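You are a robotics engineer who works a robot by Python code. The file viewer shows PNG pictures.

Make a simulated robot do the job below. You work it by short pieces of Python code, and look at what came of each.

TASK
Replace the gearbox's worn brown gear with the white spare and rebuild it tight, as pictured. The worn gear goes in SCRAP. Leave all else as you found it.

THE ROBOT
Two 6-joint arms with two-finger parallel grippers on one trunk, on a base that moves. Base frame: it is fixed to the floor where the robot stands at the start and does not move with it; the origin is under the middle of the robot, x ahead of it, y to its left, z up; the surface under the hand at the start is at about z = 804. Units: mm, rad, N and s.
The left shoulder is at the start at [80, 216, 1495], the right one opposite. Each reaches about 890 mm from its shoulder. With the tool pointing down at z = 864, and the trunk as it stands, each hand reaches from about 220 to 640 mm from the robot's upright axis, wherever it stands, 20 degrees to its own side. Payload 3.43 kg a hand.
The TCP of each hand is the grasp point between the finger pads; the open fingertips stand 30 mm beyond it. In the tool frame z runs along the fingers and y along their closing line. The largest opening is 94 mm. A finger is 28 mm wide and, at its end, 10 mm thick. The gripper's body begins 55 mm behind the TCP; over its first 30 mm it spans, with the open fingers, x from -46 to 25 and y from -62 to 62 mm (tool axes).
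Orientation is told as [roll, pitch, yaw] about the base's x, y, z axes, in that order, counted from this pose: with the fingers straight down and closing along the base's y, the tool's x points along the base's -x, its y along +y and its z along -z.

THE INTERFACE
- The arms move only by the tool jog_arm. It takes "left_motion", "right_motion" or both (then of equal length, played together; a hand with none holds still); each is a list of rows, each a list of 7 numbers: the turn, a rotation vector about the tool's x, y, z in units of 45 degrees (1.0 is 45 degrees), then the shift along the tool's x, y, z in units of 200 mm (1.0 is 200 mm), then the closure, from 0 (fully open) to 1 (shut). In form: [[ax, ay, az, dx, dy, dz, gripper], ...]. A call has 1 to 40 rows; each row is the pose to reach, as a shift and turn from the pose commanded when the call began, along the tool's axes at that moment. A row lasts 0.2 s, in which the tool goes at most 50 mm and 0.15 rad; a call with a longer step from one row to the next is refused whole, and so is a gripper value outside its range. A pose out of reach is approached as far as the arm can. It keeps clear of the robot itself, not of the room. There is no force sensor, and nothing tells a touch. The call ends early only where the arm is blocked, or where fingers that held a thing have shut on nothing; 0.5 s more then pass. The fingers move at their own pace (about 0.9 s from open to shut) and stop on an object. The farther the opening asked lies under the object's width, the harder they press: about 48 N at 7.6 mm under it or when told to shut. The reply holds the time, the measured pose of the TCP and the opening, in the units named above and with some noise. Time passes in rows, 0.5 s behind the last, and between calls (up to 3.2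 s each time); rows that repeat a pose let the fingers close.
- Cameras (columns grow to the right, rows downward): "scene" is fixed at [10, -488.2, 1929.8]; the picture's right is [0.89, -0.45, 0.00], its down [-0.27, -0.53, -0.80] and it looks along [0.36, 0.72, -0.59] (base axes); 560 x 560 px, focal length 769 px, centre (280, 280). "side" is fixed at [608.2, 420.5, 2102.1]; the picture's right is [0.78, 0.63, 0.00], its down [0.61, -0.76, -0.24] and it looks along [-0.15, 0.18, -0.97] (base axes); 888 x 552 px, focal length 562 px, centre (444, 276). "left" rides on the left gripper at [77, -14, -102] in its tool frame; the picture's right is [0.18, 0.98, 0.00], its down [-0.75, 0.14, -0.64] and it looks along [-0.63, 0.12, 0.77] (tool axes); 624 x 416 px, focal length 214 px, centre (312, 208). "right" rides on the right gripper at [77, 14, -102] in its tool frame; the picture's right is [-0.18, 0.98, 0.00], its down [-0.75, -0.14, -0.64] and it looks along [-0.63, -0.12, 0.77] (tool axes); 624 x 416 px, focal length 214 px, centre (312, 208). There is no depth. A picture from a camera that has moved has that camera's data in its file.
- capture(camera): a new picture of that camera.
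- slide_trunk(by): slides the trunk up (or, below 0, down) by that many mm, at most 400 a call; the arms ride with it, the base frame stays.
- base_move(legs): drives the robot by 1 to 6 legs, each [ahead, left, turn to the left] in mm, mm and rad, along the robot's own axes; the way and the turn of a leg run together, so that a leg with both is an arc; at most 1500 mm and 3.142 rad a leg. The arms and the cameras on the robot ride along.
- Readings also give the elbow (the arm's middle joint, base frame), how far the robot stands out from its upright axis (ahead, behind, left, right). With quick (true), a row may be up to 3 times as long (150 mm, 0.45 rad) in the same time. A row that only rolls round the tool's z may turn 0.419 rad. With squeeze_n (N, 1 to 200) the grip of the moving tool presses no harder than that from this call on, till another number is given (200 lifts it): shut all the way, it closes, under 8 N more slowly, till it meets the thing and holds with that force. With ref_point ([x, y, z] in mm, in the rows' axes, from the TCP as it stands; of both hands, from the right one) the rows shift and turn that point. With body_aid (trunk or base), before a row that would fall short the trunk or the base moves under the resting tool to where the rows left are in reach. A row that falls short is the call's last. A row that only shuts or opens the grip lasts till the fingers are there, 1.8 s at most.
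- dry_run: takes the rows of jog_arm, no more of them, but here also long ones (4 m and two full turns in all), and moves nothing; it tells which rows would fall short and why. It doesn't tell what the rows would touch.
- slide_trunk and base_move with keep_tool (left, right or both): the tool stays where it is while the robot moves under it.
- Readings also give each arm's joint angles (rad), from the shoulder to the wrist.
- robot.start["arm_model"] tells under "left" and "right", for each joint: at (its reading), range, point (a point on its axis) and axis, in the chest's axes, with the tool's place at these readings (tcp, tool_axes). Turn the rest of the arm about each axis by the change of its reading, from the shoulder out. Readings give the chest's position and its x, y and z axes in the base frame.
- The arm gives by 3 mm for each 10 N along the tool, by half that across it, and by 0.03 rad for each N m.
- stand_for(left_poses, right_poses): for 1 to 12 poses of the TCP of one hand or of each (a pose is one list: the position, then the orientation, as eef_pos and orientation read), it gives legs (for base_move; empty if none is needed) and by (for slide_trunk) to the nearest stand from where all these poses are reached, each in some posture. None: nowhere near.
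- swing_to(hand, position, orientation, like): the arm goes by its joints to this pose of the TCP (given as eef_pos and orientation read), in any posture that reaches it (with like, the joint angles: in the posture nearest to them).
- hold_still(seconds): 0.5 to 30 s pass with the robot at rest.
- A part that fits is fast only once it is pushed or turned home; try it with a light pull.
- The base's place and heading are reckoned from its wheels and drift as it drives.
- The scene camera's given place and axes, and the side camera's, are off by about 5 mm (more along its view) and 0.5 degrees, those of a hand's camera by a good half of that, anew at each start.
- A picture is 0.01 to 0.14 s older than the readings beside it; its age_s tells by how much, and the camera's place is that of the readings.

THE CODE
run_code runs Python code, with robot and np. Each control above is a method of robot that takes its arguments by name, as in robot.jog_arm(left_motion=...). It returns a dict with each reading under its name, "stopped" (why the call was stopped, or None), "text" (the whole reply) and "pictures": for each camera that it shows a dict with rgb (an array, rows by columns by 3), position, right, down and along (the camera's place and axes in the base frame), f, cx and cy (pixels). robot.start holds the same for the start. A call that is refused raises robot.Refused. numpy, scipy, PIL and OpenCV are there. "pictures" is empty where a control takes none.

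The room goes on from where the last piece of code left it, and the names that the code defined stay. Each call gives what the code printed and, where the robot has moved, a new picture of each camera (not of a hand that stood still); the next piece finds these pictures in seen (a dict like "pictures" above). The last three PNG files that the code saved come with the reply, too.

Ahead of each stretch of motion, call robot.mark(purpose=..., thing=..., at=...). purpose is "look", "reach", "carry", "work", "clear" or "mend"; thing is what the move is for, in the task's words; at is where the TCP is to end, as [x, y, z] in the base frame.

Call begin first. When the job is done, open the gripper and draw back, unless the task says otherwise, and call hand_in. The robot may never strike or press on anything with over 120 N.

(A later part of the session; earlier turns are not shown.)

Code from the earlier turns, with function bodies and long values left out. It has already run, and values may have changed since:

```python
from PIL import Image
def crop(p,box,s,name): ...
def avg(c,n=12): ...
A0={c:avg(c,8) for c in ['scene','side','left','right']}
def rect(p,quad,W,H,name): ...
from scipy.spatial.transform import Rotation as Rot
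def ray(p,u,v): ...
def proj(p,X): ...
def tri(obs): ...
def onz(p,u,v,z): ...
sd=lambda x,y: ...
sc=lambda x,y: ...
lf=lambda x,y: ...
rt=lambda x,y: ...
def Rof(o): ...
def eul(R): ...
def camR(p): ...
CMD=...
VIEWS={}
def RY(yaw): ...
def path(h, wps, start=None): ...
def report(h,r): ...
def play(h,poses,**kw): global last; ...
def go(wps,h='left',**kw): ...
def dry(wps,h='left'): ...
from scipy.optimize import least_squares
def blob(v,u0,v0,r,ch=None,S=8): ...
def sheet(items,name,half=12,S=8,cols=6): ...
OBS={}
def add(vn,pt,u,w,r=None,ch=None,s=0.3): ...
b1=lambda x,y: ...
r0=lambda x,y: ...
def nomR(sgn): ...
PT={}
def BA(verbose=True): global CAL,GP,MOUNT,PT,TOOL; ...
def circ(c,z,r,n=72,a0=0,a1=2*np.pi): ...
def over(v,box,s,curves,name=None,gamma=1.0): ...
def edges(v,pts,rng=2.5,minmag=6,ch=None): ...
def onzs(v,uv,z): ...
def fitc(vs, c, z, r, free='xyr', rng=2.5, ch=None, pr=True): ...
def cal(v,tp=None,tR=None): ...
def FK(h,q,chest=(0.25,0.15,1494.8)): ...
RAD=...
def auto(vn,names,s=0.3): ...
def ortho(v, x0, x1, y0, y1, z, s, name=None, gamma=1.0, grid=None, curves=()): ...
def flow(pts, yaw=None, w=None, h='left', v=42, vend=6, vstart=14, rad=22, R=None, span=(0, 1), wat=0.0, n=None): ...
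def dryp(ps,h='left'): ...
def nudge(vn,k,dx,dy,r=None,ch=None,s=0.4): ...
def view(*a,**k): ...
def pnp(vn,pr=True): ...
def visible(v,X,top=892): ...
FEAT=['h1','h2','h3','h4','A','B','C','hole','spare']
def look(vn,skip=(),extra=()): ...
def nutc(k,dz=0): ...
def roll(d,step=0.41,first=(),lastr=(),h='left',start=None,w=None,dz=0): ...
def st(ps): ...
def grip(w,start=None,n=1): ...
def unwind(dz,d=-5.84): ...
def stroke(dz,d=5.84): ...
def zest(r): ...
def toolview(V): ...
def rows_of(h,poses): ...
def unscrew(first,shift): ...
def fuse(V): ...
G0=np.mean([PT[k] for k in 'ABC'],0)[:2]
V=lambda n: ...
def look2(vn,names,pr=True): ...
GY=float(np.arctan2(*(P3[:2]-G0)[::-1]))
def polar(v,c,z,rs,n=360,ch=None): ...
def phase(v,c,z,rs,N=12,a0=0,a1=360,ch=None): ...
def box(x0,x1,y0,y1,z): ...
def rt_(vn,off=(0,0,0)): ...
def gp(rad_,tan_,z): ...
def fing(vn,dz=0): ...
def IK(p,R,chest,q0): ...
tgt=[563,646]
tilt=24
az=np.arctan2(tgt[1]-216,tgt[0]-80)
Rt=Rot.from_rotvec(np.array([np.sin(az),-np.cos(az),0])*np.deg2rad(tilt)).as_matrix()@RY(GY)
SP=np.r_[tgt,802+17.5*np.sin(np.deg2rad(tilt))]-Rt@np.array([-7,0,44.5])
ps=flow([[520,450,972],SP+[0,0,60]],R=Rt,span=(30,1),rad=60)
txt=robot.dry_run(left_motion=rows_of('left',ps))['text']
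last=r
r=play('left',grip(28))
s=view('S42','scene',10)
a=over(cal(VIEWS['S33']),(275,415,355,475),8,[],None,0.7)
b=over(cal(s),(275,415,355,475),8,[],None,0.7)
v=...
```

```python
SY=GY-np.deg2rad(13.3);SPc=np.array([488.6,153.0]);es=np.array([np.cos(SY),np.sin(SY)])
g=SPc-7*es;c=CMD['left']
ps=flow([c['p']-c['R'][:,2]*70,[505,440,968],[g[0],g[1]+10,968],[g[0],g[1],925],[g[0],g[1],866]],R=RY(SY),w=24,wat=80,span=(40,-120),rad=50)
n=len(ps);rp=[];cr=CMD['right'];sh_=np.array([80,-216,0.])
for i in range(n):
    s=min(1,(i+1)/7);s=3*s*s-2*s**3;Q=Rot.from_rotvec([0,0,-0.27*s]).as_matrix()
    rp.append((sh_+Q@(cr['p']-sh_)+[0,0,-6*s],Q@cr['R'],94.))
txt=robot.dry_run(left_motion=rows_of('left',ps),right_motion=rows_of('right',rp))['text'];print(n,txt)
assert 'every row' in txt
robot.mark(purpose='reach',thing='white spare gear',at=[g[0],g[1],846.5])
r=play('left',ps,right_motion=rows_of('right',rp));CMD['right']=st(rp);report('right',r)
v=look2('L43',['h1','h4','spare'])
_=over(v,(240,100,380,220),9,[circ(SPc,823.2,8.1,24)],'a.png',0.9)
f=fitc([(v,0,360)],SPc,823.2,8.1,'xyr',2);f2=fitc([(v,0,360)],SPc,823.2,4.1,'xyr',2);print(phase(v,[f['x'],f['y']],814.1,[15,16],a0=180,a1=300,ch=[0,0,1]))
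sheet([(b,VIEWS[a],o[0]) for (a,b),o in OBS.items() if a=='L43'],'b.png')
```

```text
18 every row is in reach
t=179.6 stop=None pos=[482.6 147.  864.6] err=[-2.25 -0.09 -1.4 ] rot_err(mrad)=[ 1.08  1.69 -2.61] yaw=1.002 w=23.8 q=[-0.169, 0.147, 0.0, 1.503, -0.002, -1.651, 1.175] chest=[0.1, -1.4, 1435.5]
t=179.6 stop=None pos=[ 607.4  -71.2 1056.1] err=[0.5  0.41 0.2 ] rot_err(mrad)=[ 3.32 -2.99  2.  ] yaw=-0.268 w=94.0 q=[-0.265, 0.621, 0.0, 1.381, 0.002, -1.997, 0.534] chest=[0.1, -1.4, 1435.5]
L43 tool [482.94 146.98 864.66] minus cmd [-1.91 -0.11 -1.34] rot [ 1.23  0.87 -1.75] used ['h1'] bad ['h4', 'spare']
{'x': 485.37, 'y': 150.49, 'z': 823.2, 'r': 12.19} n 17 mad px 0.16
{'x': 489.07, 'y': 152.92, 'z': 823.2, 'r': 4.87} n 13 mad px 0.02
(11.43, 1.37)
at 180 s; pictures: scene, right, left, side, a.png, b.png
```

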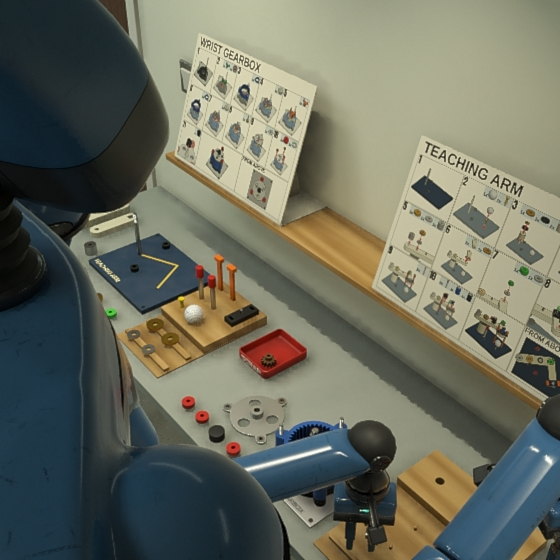

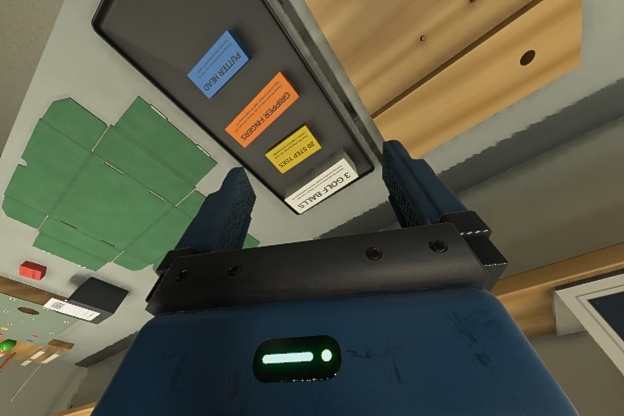

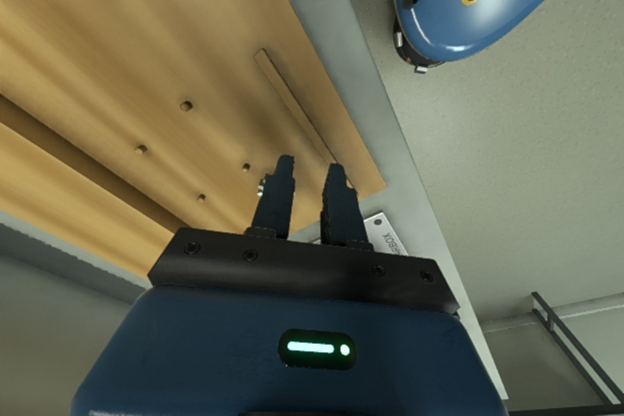

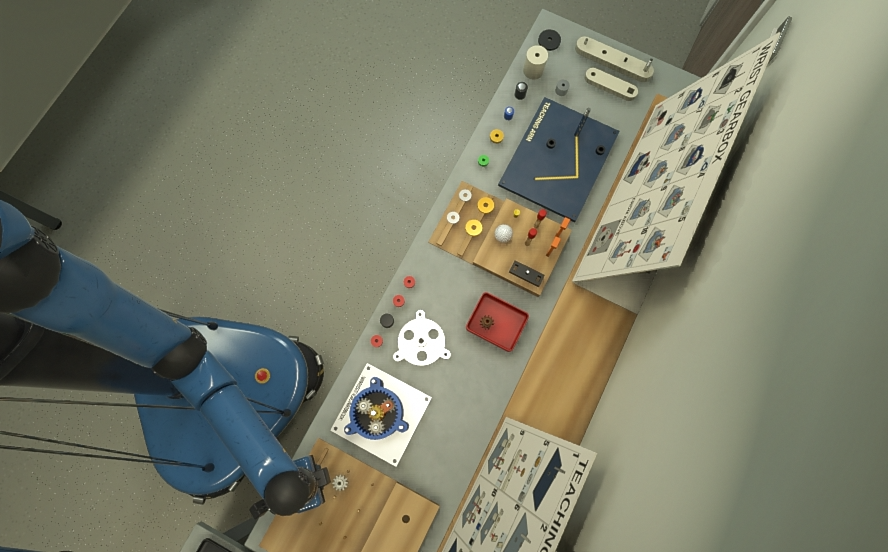

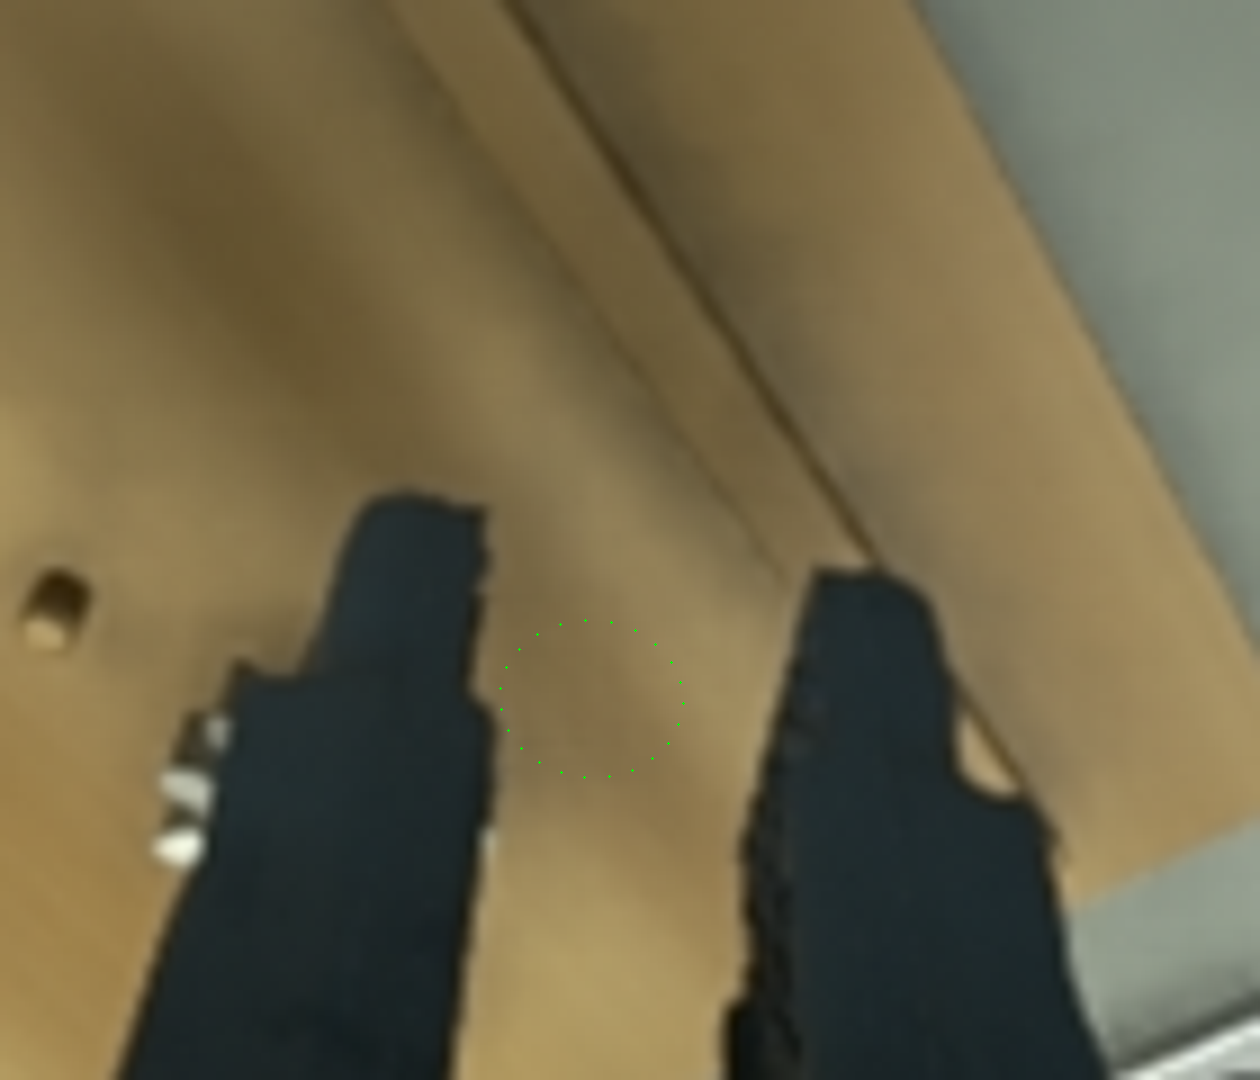

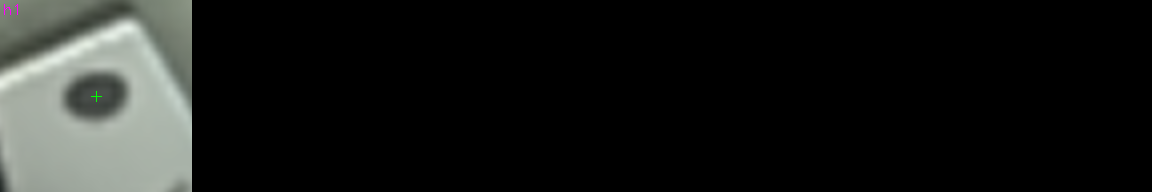

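```python
t_=cal(view('T43','side',10));s=cal(view('S43','scene',10))
a=ortho(cal(VIEWS['T42']),400,700,60,440,814,1.8,None,1,grid=50);b=ortho(t_,400,700,60,440,814,1.8,None,1,grid=50)
Image.fromarray(np.hstack([a,b])).save('a.png')
d=np.abs(t_['f32']-VIEWS['T42']['f32']).max(2);Image.fromarray((d*4).clip(0,255).astype(np.uint8)).save('b.png')
uv=blob(t_,339.5,483,1.8);S2=onz(t_,*uv,822.6);print(uv,S2,S2[:2]-SPc)
print('old',phase(cal(VIEWS['T42']),PT['spare'],814.1,[15,16],ch=[0,0,1]),'new',phase(t_,S2,814.1,[15,16],ch=[0,0,1]))
a=ortho(t_,S2[0]-40,S2[0]+40,S2[1]-40,S2[1]+40,814,8,None,1,curves=[circ(S2,823,8,20),circ(S2,814,17.5,40)])
b=over(CAL['L43'],(240,150,320,230),8,[circ(S2,823,8,20),circ(S2,814,17.5,40),circ(S2,802,17.5,40)])
Image.fromarray(np.hstack([a[:636],b[:636]])).save('c.png')
```

```text
[339.34 483.46] [528.02 165.   822.6 ] [39.42 12.  ]
old (13.0, 22.31) new (10.72, 18.62)
at 180 s; pictures: a.png, b.png, c.png
```

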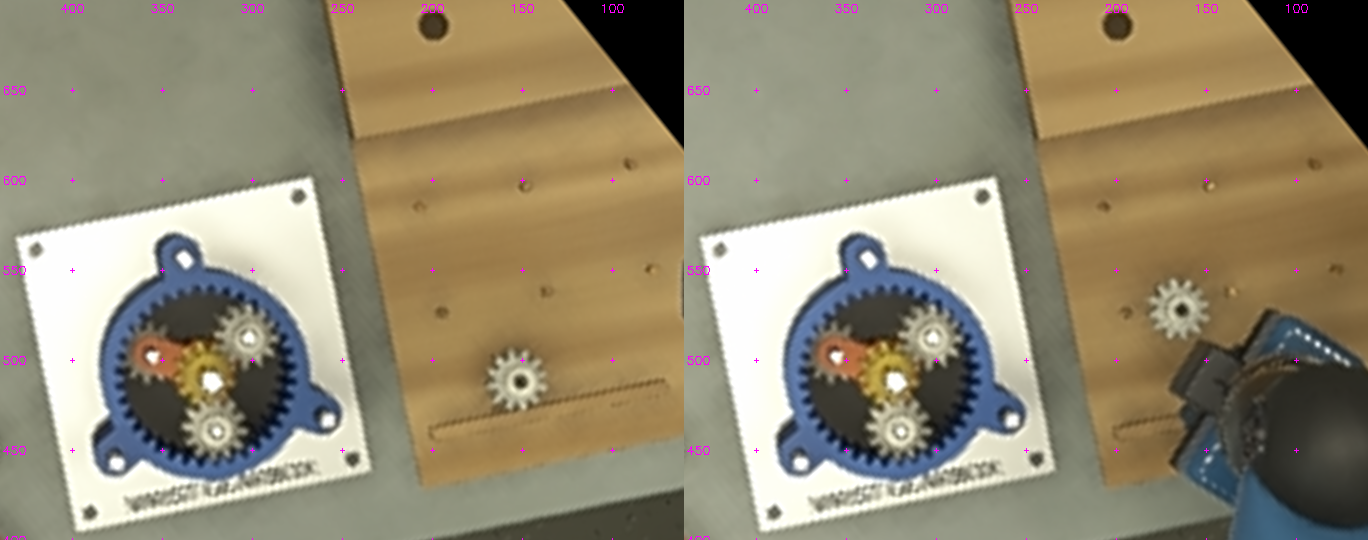

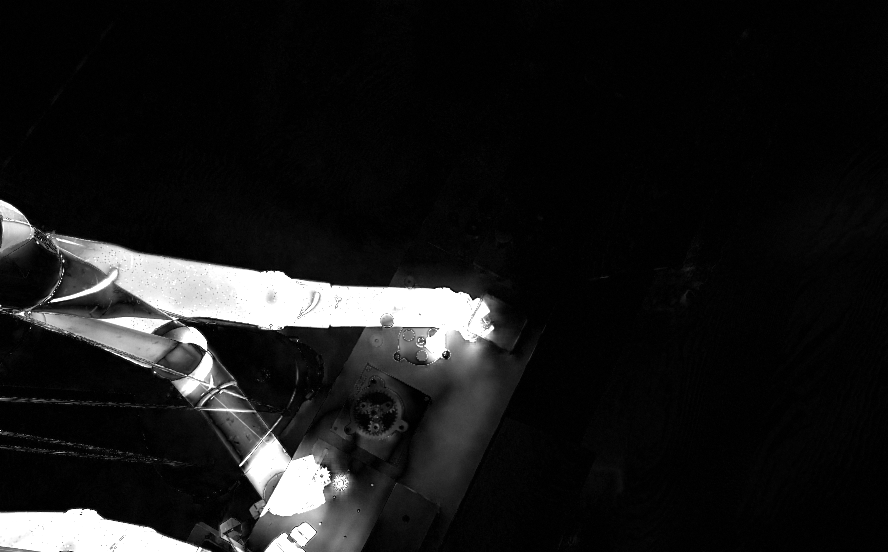

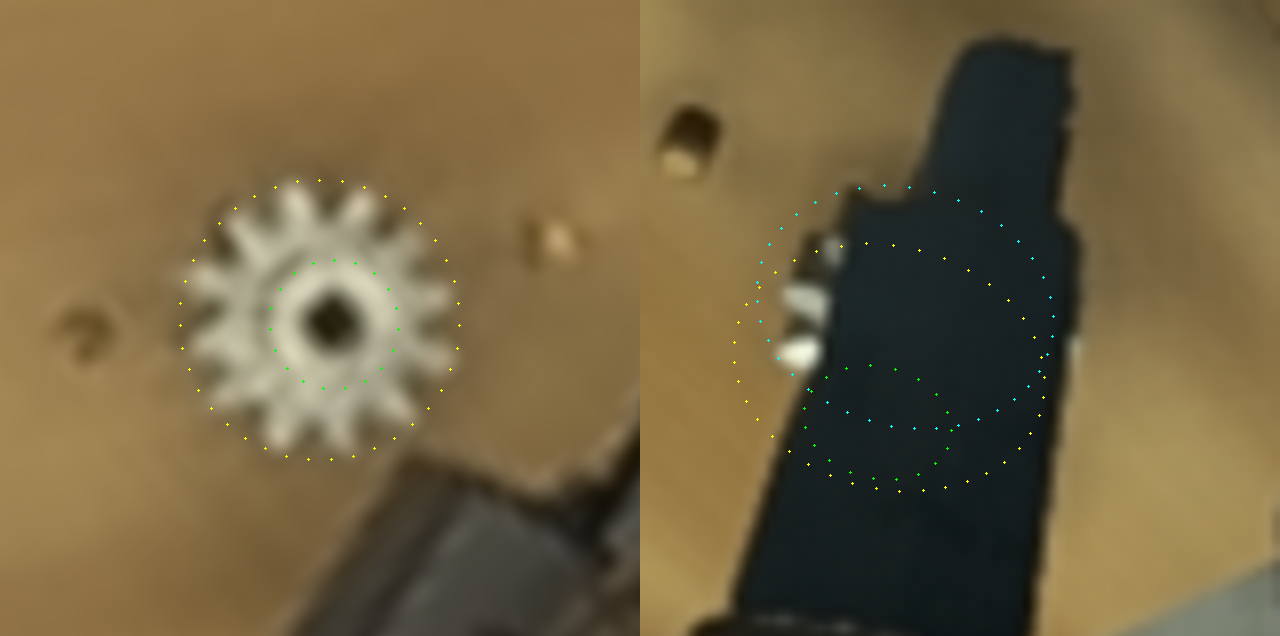

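```python
print(VIEWS['L43']['age_s'],VIEWS['T43']['age_s'])
FEAT.remove('spare')
SY=GY-np.deg2rad(26.3-10.7);es=np.array([np.cos(SY),np.sin(SY)]);g=S2[:2]-7*es
robot.mark(purpose='reach',thing='white spare gear',at=[g[0],g[1],868])
r=play('left',flow([[g[0],g[1],870]],yaw=SY))
v=look2('L44',['h1'])
t_=cal(view('T44','side',6))
_=over(v,(210,90,410,240),6,[circ(S2,823.2,8.1,24)],'a.png',0.9)
```

```text
0.133 0.105
t=180.7 stop=None pos=[523.2 158.4 869.2] err=[-0.83 -0.85 -0.8 ] rot_err(mrad)=[-4.74 -1.58  0.54] yaw=0.965 w=23.8 q=[-0.126, 0.255, 0.0, 1.37, 0.003, -1.623, 1.091] chest=[-0.1, -1.5, 1435.4]
L44 tool [523.3  158.81 868.96] minus cmd [-0.73 -0.44 -1.04] rot [-5.06 -1.9   0.57] used ['h1'] bad []
at 181 s; pictures: scene, left, side, a.png
```

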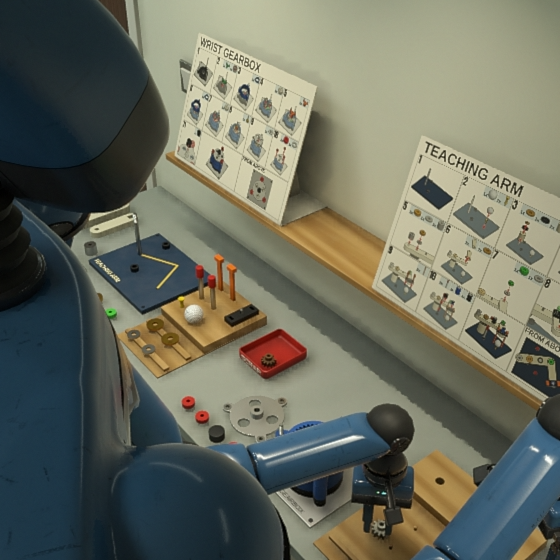

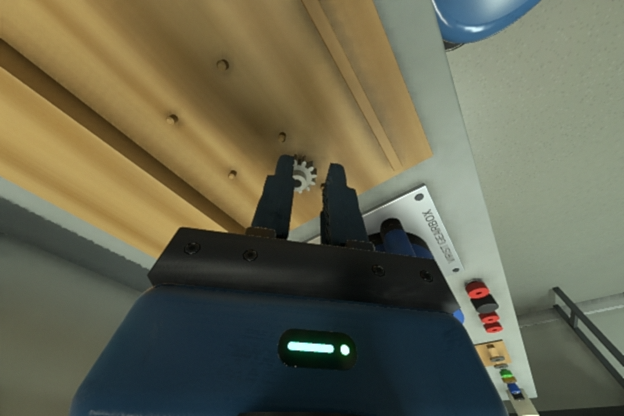

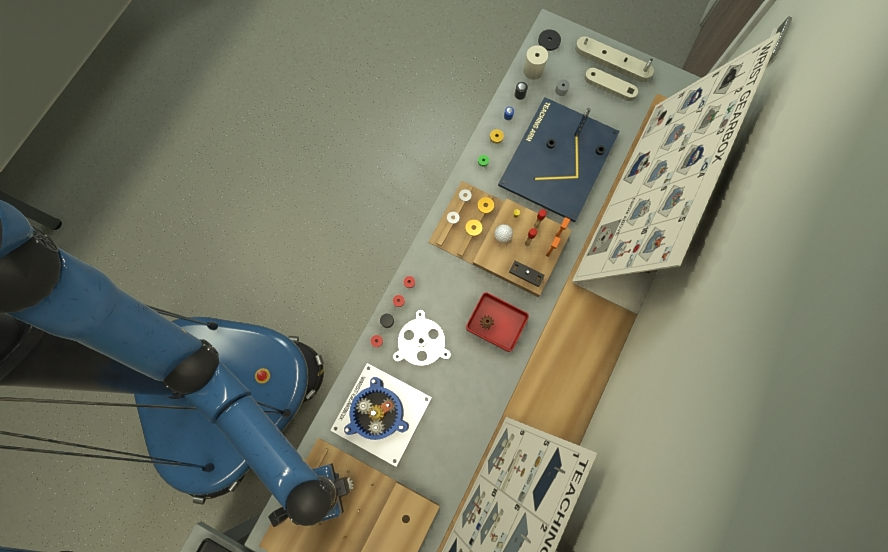

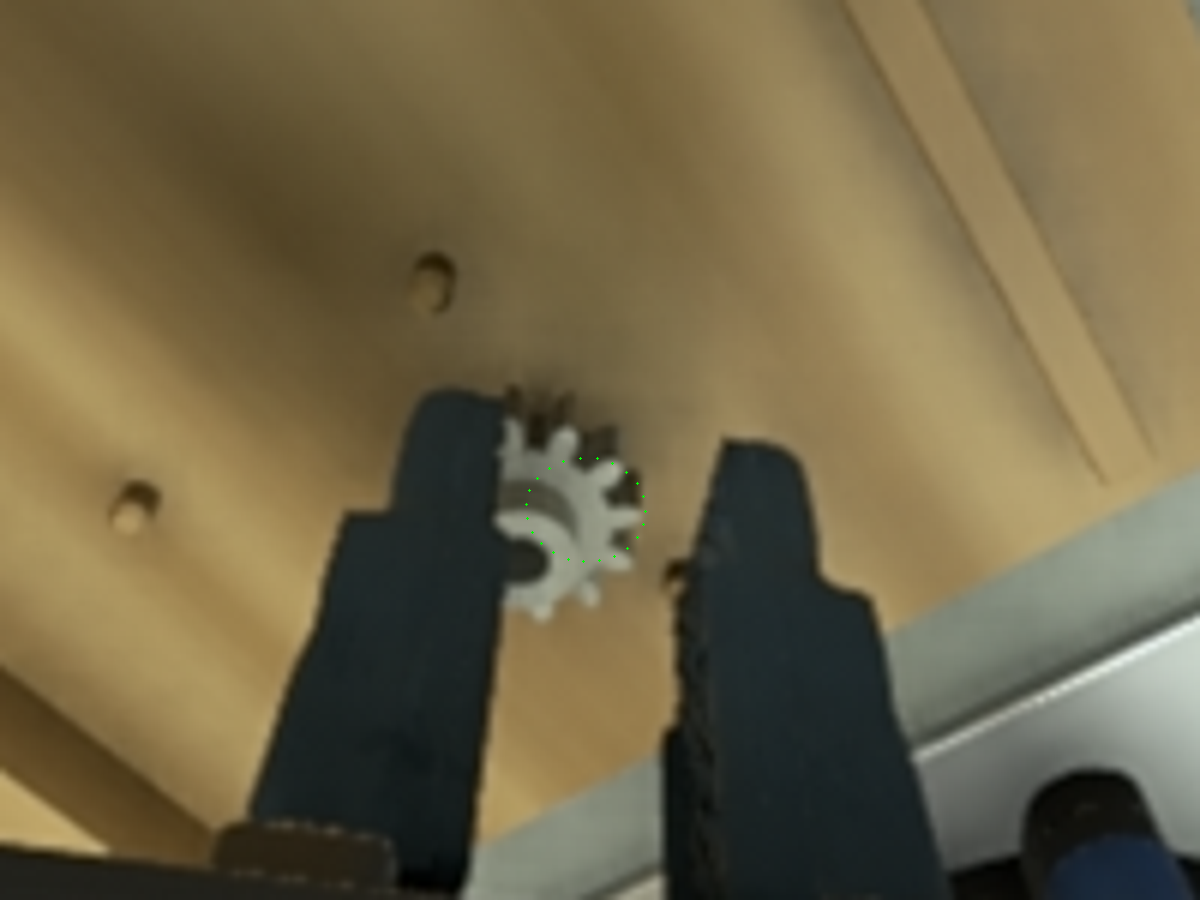

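```python
v=CAL['L44'];S3=onz(v,210+521/6,90+560/6,823.2);print(S3)
f=fitc([(v,60,240)],S3,823.2,4.1,'xy',2);S3=np.array([f['x'],f['y'],823.2])
print(phase(v,S3,814.1,[15,16],a0=115,a1=235,ch=[0,0,1]))
s=cal(view('S44','scene',10))
cs=[circ(S3,823.2,8,20),circ(S3,814,17.3,40)]
ims=[ortho(x,S3[0]-30,S3[0]+30,S3[1]-30,S3[1]+30,814,7,None,1,curves=cs)[:418,:418] for x in (v,t_,s)]
Image.fromarray(np.hstack(ims)).save('a.png');print(v['age_s'],t_['age_s'],s['age_s'])
```

```text
[539.62 168.42 823.2 ]
{'x': 539.85, 'y': 168.56, 'z': 823.2, 'r': 4.1} n 45 mad px 0.11
(11.65, 25.19)
0.112 0.118 0.132
at 181 s; pictures: a.png
```

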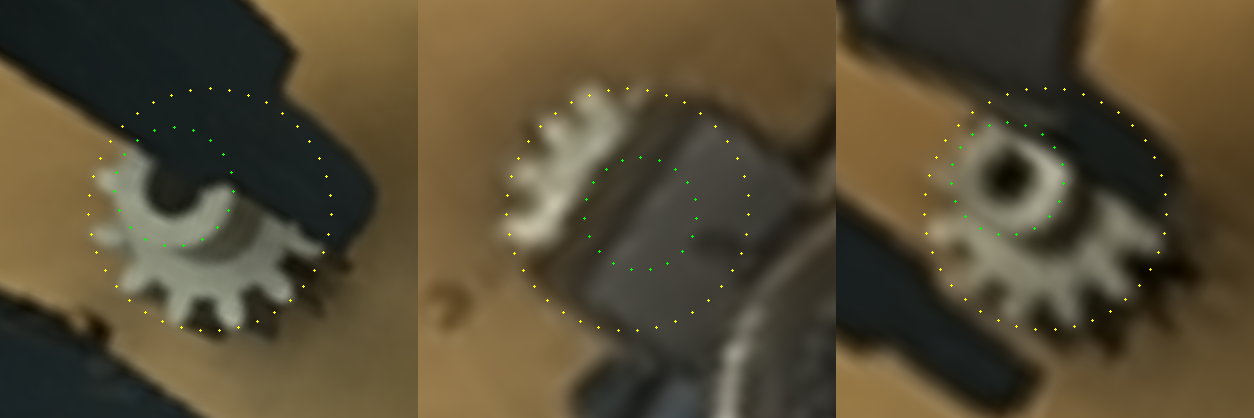

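```python
SY=GY-np.deg2rad(26.3-11.3);es=np.array([np.cos(SY),np.sin(SY)]);g=S3[:2]-7*es
robot.mark(purpose='reach',thing='white spare gear',at=[g[0],g[1],846.5])
r=play('left',flow([[g[0],g[1],865],[g[0],g[1],858]],yaw=SY,vstart=7,vend=3))
v=look2('L45',['h1'])
f=fitc([(v,0,360)],S3,823.2,4.1,'xyr',2);S4=np.array([f['x'],f['y'],823.2]);fitc([(v,20,300)],S3,823.2,8.1,'xyr',2)
print([phase(v,S4,814.1,[rr_],a0=176,a1=266,ch=[0,0,1]) for rr_ in (14,15,16)])
tp,tR=TOOL['L45'];print('in tool',tR.T@(S4-tp))
_=over(v,(240,100,380,220),9,[circ(S4,823.2,8.1,24)],'a.png',0.9)
```

```text
t=181.5 stop=None pos=[535.  163.6 856.9] err=[-0.92  0.83 -1.1 ] rot_err(mrad)=[-3.61  0.03 -1.93] yaw=0.973 w=23.8 q=[-0.113, 0.293, 0.0, 1.274, 0.003, -1.569, 1.089] chest=[0.1, -1.4, 1435.4]
L45 tool [535.19 163.25 856.99] minus cmd [-0.73  0.48 -1.01] rot [-3.56  0.8  -0.41] used ['h1'] bad []
{'x': 539.81, 'y': 168.8, 'z': 823.2, 'r': 3.85} n 90 mad px 0.01
{'x': 539.91, 'y': 168.87, 'z': 823.2, 'r': 8.08} n 59 mad px 0.11
[(12.19, 7.57), (12.73, 7.8), (13.53, 7.84)]
in tool [-7.3  -0.66 33.77]
at 182 s; pictures: scene, left, side, a.png
```

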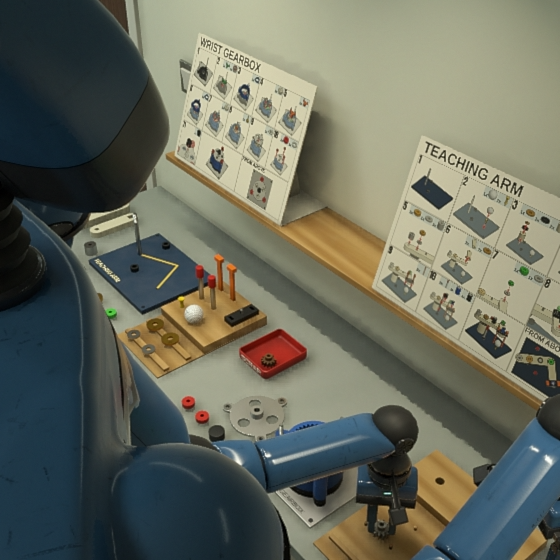

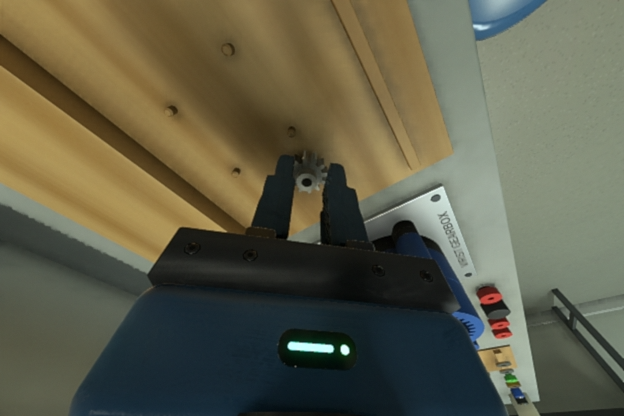

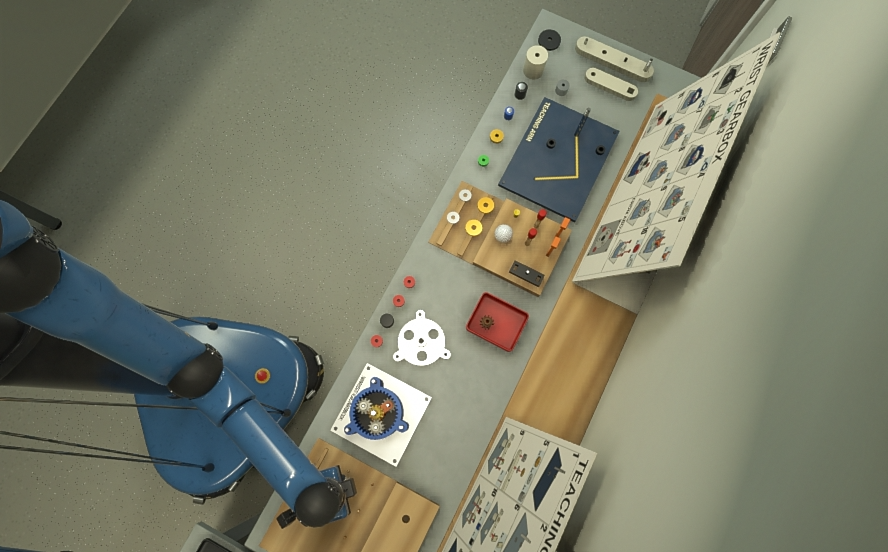

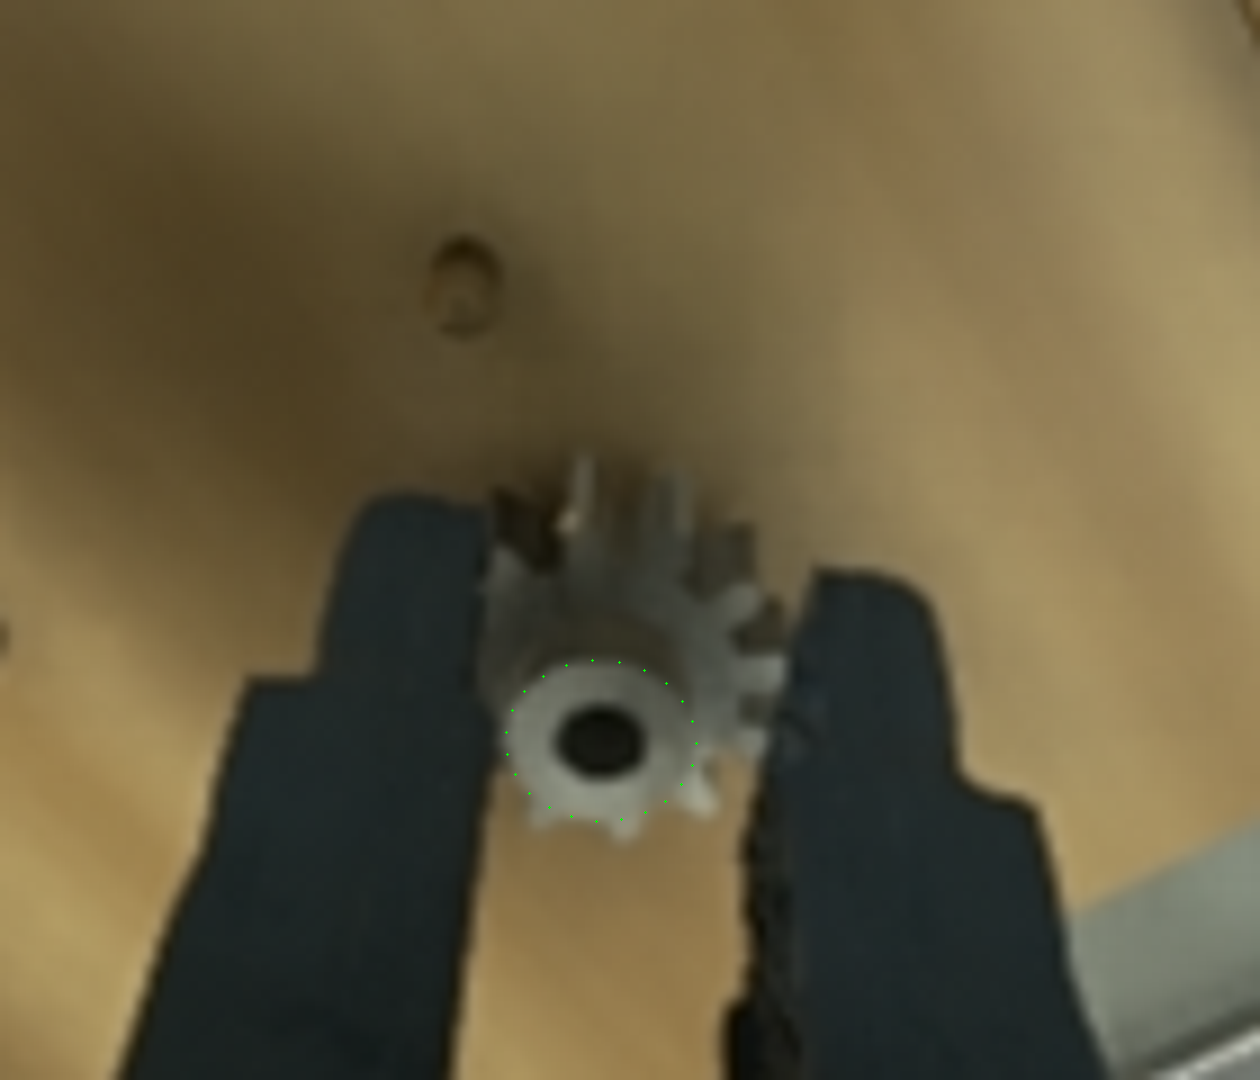

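```python
c=CMD['left'];p=c['p']+c['R']@np.array([-0.1,-0.5,11.3])
r=go([dict(p=p,v=3)])
v=look2('L46',['h1']);f=fitc([(v,0,360)],S4,823.2,3.9,'xyr',2);tp,tR=TOOL['L46'];it_=tR.T@(np.array([f['x'],f['y'],823.2])-tp);print('in tool',it_)
assert abs(it_[0]+7)<1 and abs(it_[1])<1.5
r=play('left',grip(0),squeeze_n=35)
v=look2('L47',['h1']);f=fitc([(v,0,360)],S4,823.2,3.9,'xyr',2);tp,tR=TOOL['L47'];GT=tR.T@(np.array([f['x'],f['y'],823.2])-tp);print('in tool',GT)
ims=[over(CAL[n],(285,145,335,210),9,[],None,0.45) for n in ['L46','L47','L41']];Image.fromarray(np.hstack(ims)).save('a.png')
for n in ['L40','L41','L47']: fitc([(toolview(VIEWS[n]),0,360)],[7,0],-23.4,3.9,'xyr',2)
```

```text
t=182.7 stop=None pos=[536.6 163.4 846.1] err=[ 0.21  0.83 -0.6 ] rot_err(mrad)=[-3.61  0.03 -1.93] yaw=0.973 w=23.8 q=[-0.113, 0.298, 0.0, 1.234, 0.003, -1.532, 1.087] chest=[0.2, -1.4, 1435.4]
L46 tool [535.62 162.78 846.19] minus cmd [-0.78  0.2  -0.51] rot [-3.87  0.54 -0.86] used ['h1'] bad []
{'x': 540.09, 'y': 168.67, 'z': 823.2, 'r': 3.92} n 90 mad px 0.01
in tool [-7.46 -0.35 22.96]
t=184.2 stop=None pos=[536.1 161.8 846.6] err=[-0.29 -0.77 -0.1 ] rot_err(mrad)=[-3.61  0.03 -1.93] yaw=0.973 w=14.7 q=[-0.115, 0.3, 0.0, 1.232, 0.003, -1.532, 1.089] chest=[0.1, -1.5, 1435.4]
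L47 tool [536.06 161.65 846.34] minus cmd [-0.34 -0.93 -0.36] rot [-3.25  0.76 -1.18] used ['h1'] bad []
{'x': 540.86, 'y': 168.36, 'z': 823.2, 'r': 4.0} n 90 mad px 0.13
in tool [-8.32 -0.17 23.11]
Traceback (most recent call last):
  File "code52", line 8, in <module>
    ims=[over(CAL[n],(285,145,335,210),9,[],None,0.45) for n in ['L46','L47','L41']];Image.fromarray(np.hstack(ims)).save('a.png')
              ~~~^^^
KeyError: 'L41'
at 184 s; pictures: scene, left, side
```

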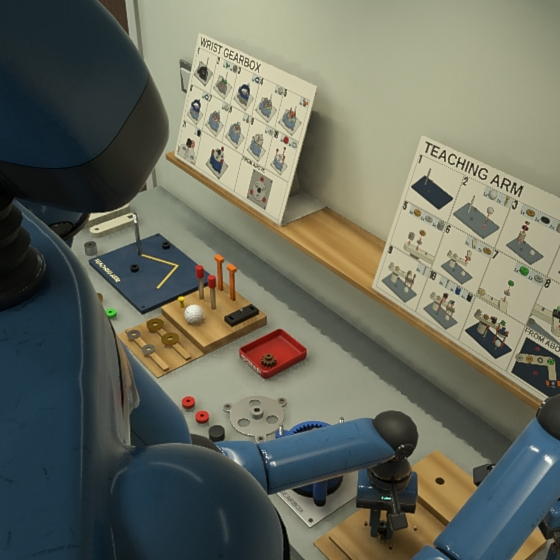

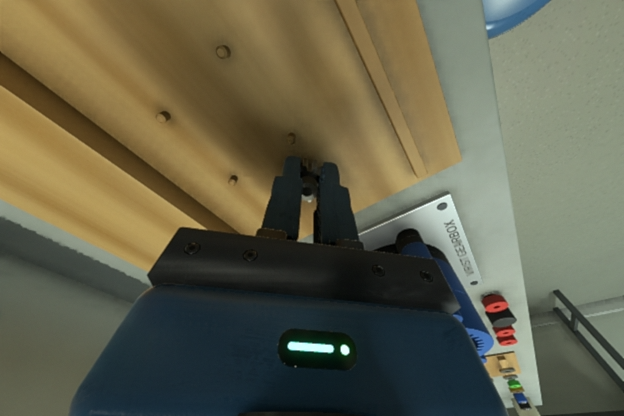

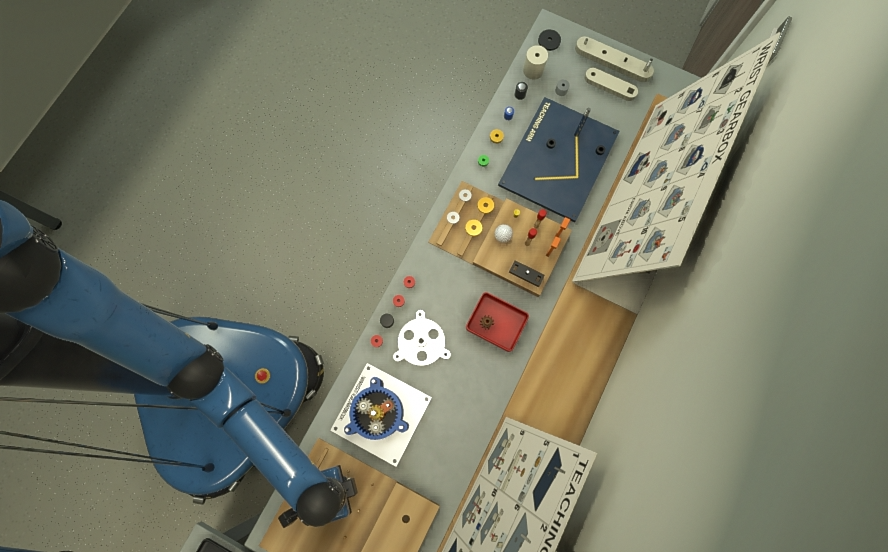

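```python
ims=[over(VIEWS[n],(285,145,335,210),9,[],None,0.45) for n in ['L46','L47','L41']];Image.fromarray(np.hstack(ims)).save('a.png')
for n in ['L39','L40','L41','L46','L47']: fitc([(toolview(VIEWS[n]),0,360)],[7,0],-23.2,3.9,'xyr',2)
```

```text
{'x': 6.39, 'y': 0.08, 'z': -23.2, 'r': 4.05} n 90 mad px 0.12
{'x': 6.35, 'y': 0.09, 'z': -23.2, 'r': 4.07} n 90 mad px 0.12
{'x': 6.5, 'y': 0.05, 'z': -23.2, 'r': 3.92} n 90 mad px 0.11
{'x': 7.63, 'y': -0.33, 'z': -23.2, 'r': 3.94} n 90 mad px 0.01
{'x': 8.39, 'y': -0.18, 'z': -23.2, 'r': 4.03} n 90 mad px 0.14
at 184 s; pictures: a.png
```

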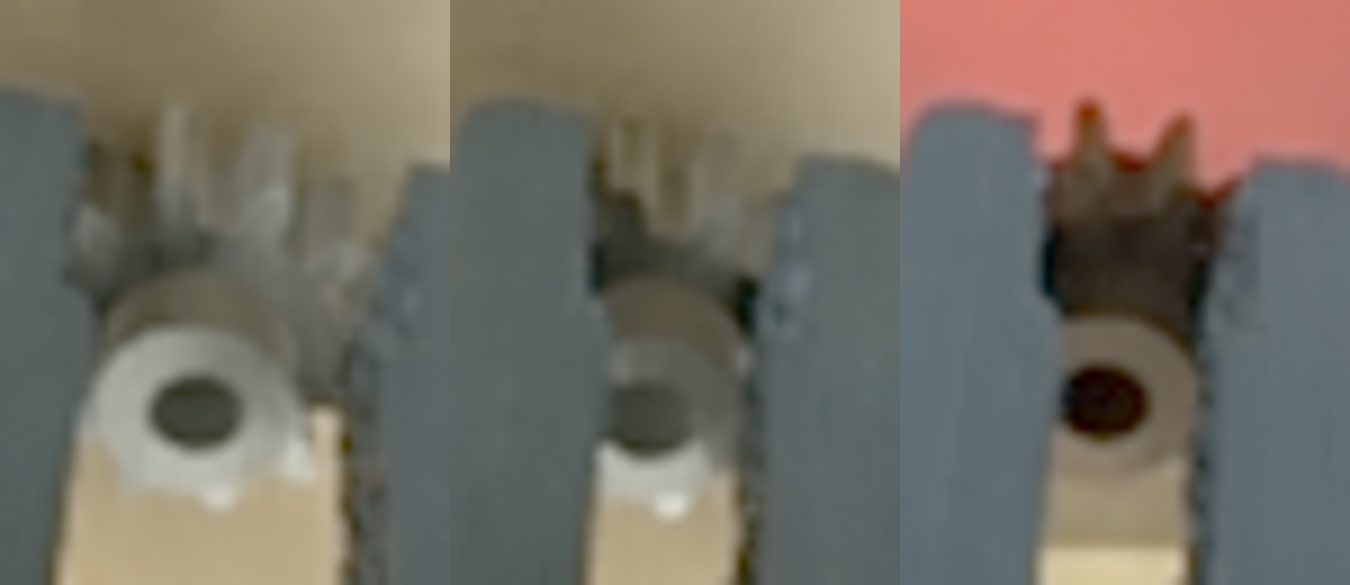

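```python
c=CMD['left']['p'];q=gp(21.8,-0.2,966)
robot.mark(purpose='carry',thing='white spare gear',at=list(gp(21.8,-0.2,904)))
ps=flow([[c[0],c[1],980],[q[0],q[1],980],q],yaw=GY,span=(50,-15),rad=40,vstart=8,vend=3);dryp(ps)
r=play('left',ps)
v=look2('L48',['h2','h4']);rt_('L48',(-8.35,-0.15,44))
_=over(v,(240,70,380,220),8,[],'b.png',0.5)
ims=[over(VIEWS[n],(285,145,335,210),9,[],None,0.45) for n in ['L46','L48','L40']];Image.fromarray(np.hstack(ims)).save('a.png')
fitc([(toolview(VIEWS['L48']),0,360)],[8,0],-23.2,3.9,'xyr',2)
for k in ['pin1','pin2','pin3']:
    uv=proj(v,PT[k]);print(k,onz(v,*blob(v,*uv,2.8),879))
s=view('S48','scene');_=over(cal(s),(280,380,360,480),11,[],'c.png',0.6)
```

```text
12 every row is in reach
t=187.1 stop=None pos=[503.2 350.8 964.1] err=[-1.12 -0.17 -1.9 ] rot_err(mrad)=[ 3.78 -1.32 -2.73] yaw=1.234 w=14.7 q=[0.309, 0.272, 0.0, 1.642, -0.002, -1.915, 0.925] chest=[0.2, -1.4, 1435.4]
L48 tool [504.25 351.13 964.56] minus cmd [-0.07  0.16 -1.44] rot [ 3.64 -1.3  -2.16] used ['h2', 'h4'] bad []
  radial 30.45 tangential -0.25 z 920.59 yaw err -0.0022
{'x': 8.49, 'y': 0.02, 'z': -23.2, 'r': 3.92} n 90 mad px 0.12
pin1 [468.14 324.41 879.  ]
pin2 [516.88 307.41 879.  ]
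pin3 [507.21 358.33 879.  ]
at 187 s; pictures: scene, left, side, b.png, a.png, c.png
```

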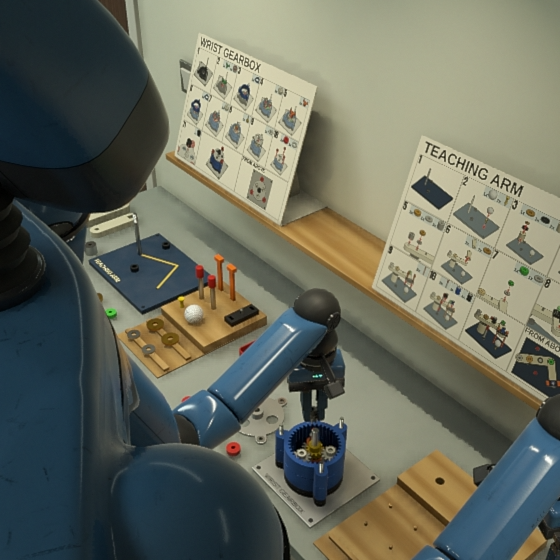

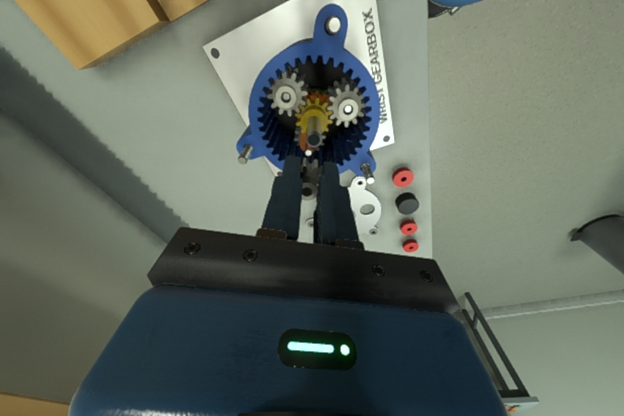

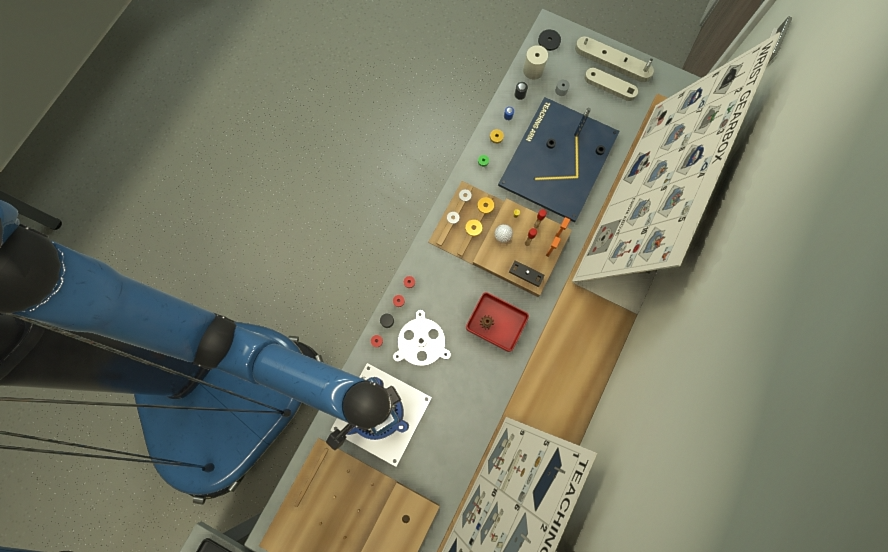

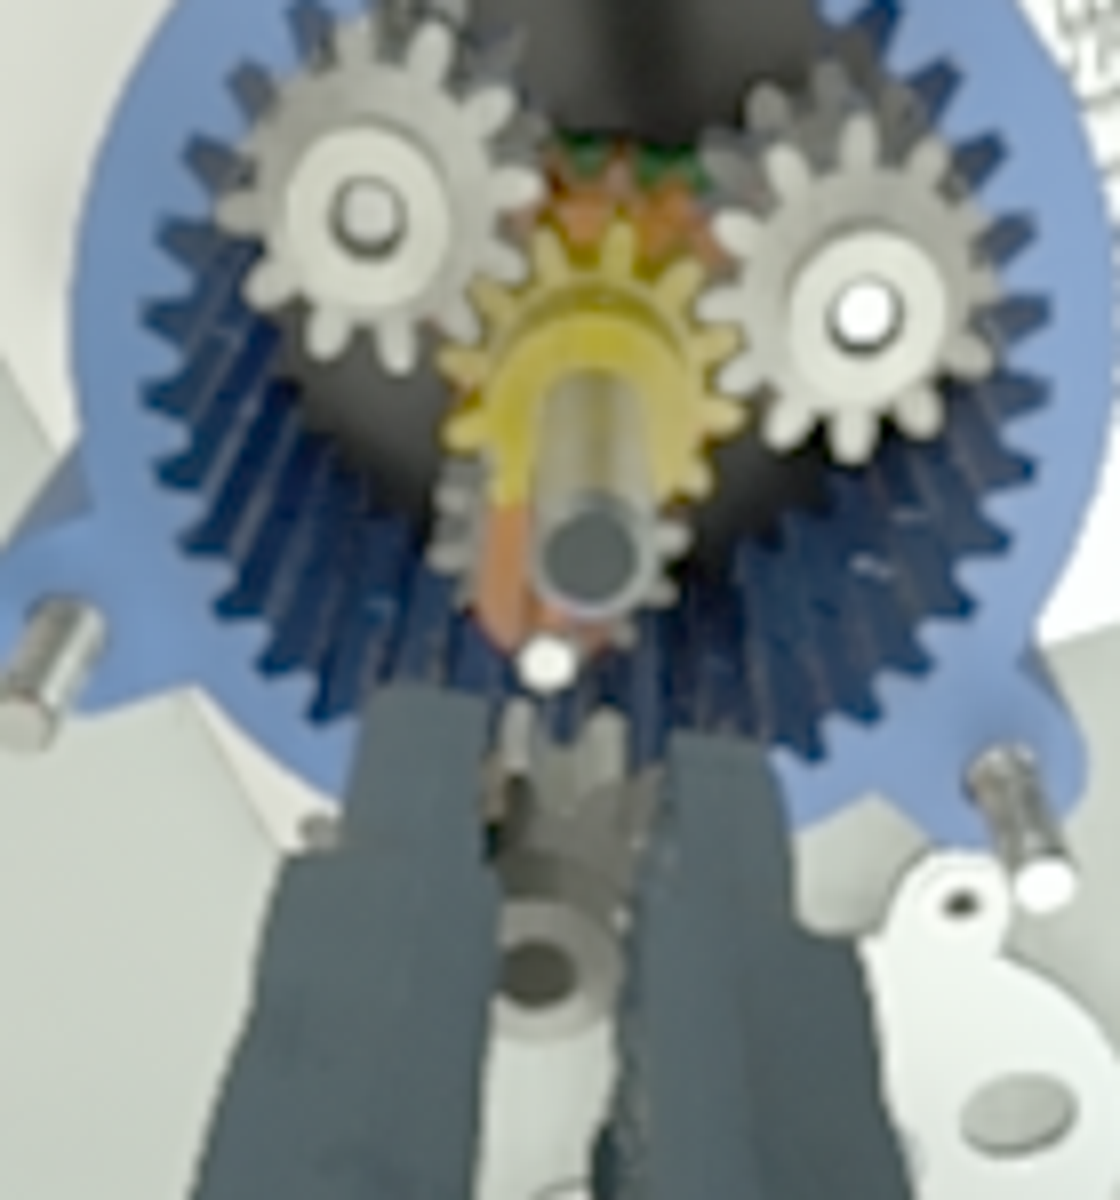

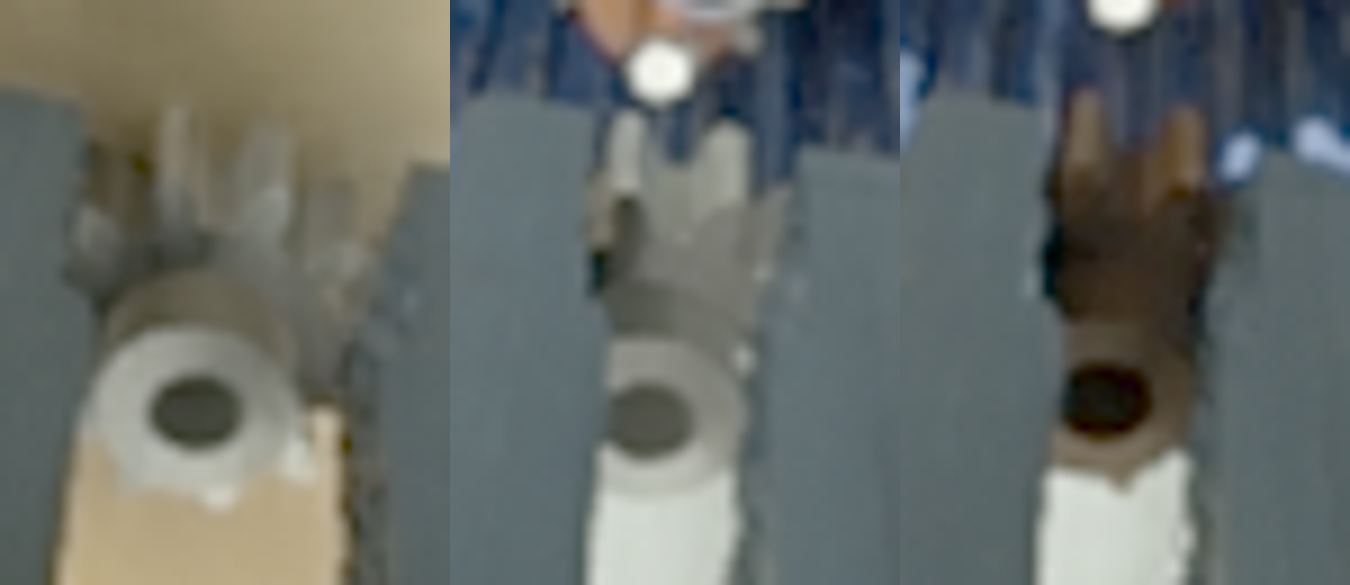

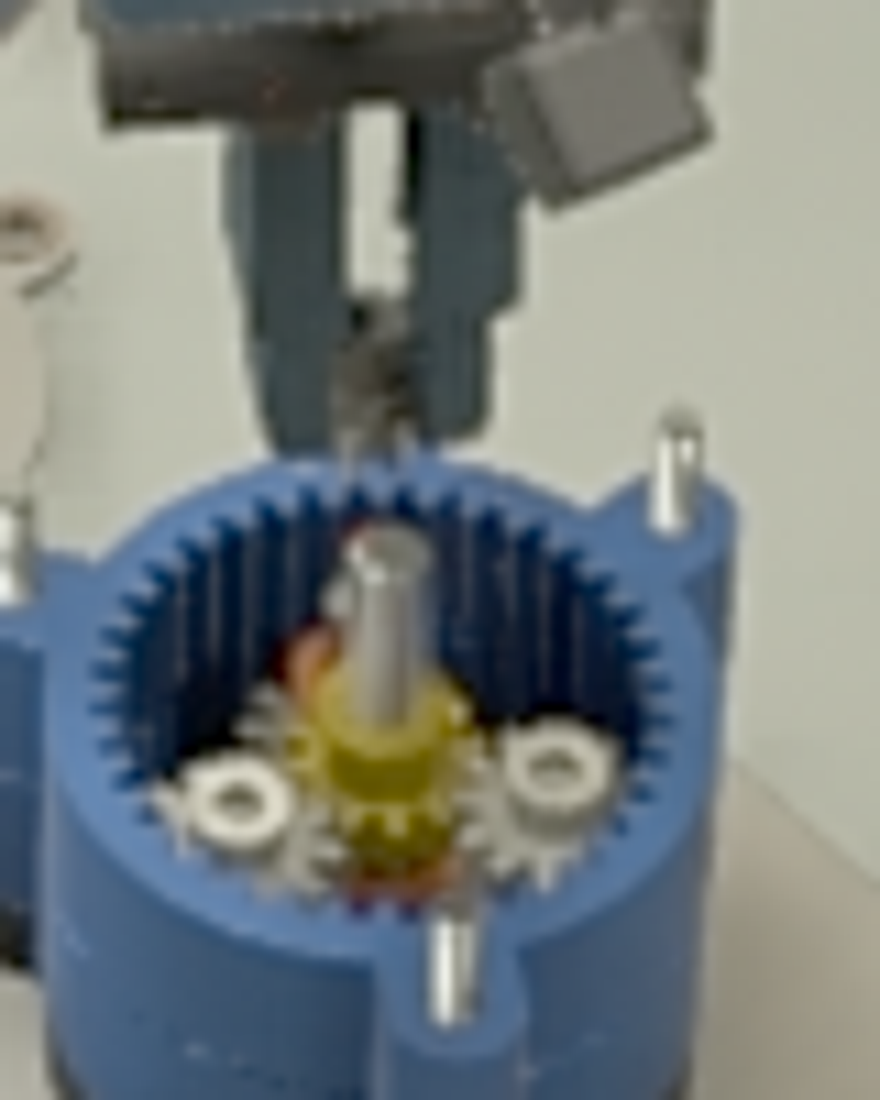

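```python
PT['pin1n']=np.array([468.05,324.6,879]);PT['pin2n']=np.array([517.05,307.55,879]);RAD['pin1n']=RAD['pin2n']=(2.8,None)
r=play('left',flow([gp(21.3,-0.3,933.5)],v=9,vstart=6,vend=3))
v=look2('L49',['h2','h4','pin1n','pin2n']);rt_('L49',(-8.45,-0.05,44))
_=over(v,(240,100,380,220),9,[],'b.png',0.5)
```

```text
t=188.1 stop=None pos=[502.6 350.9 932.8] err=[-1.65  0.43 -0.7 ] rot_err(mrad)=[ 1.89 -0.66 -2.73] yaw=1.234 w=14.7 q=[0.309, 0.253, 0.0, 1.573, -0.002, -1.824, 0.925] chest=[0.1, -1.3, 1435.4]
L49 tool [502.8  350.65 933.52] minus cmd [-1.45  0.19  0.02] rot [ 1.79 -0.49 -2.18] used ['h2', 'h4', 'pin1n', 'pin2n'] bad []
  radial 29.53 tangential 1.07 z 889.54 yaw err -0.0022
at 188 s; pictures: scene, left, side, b.png
```

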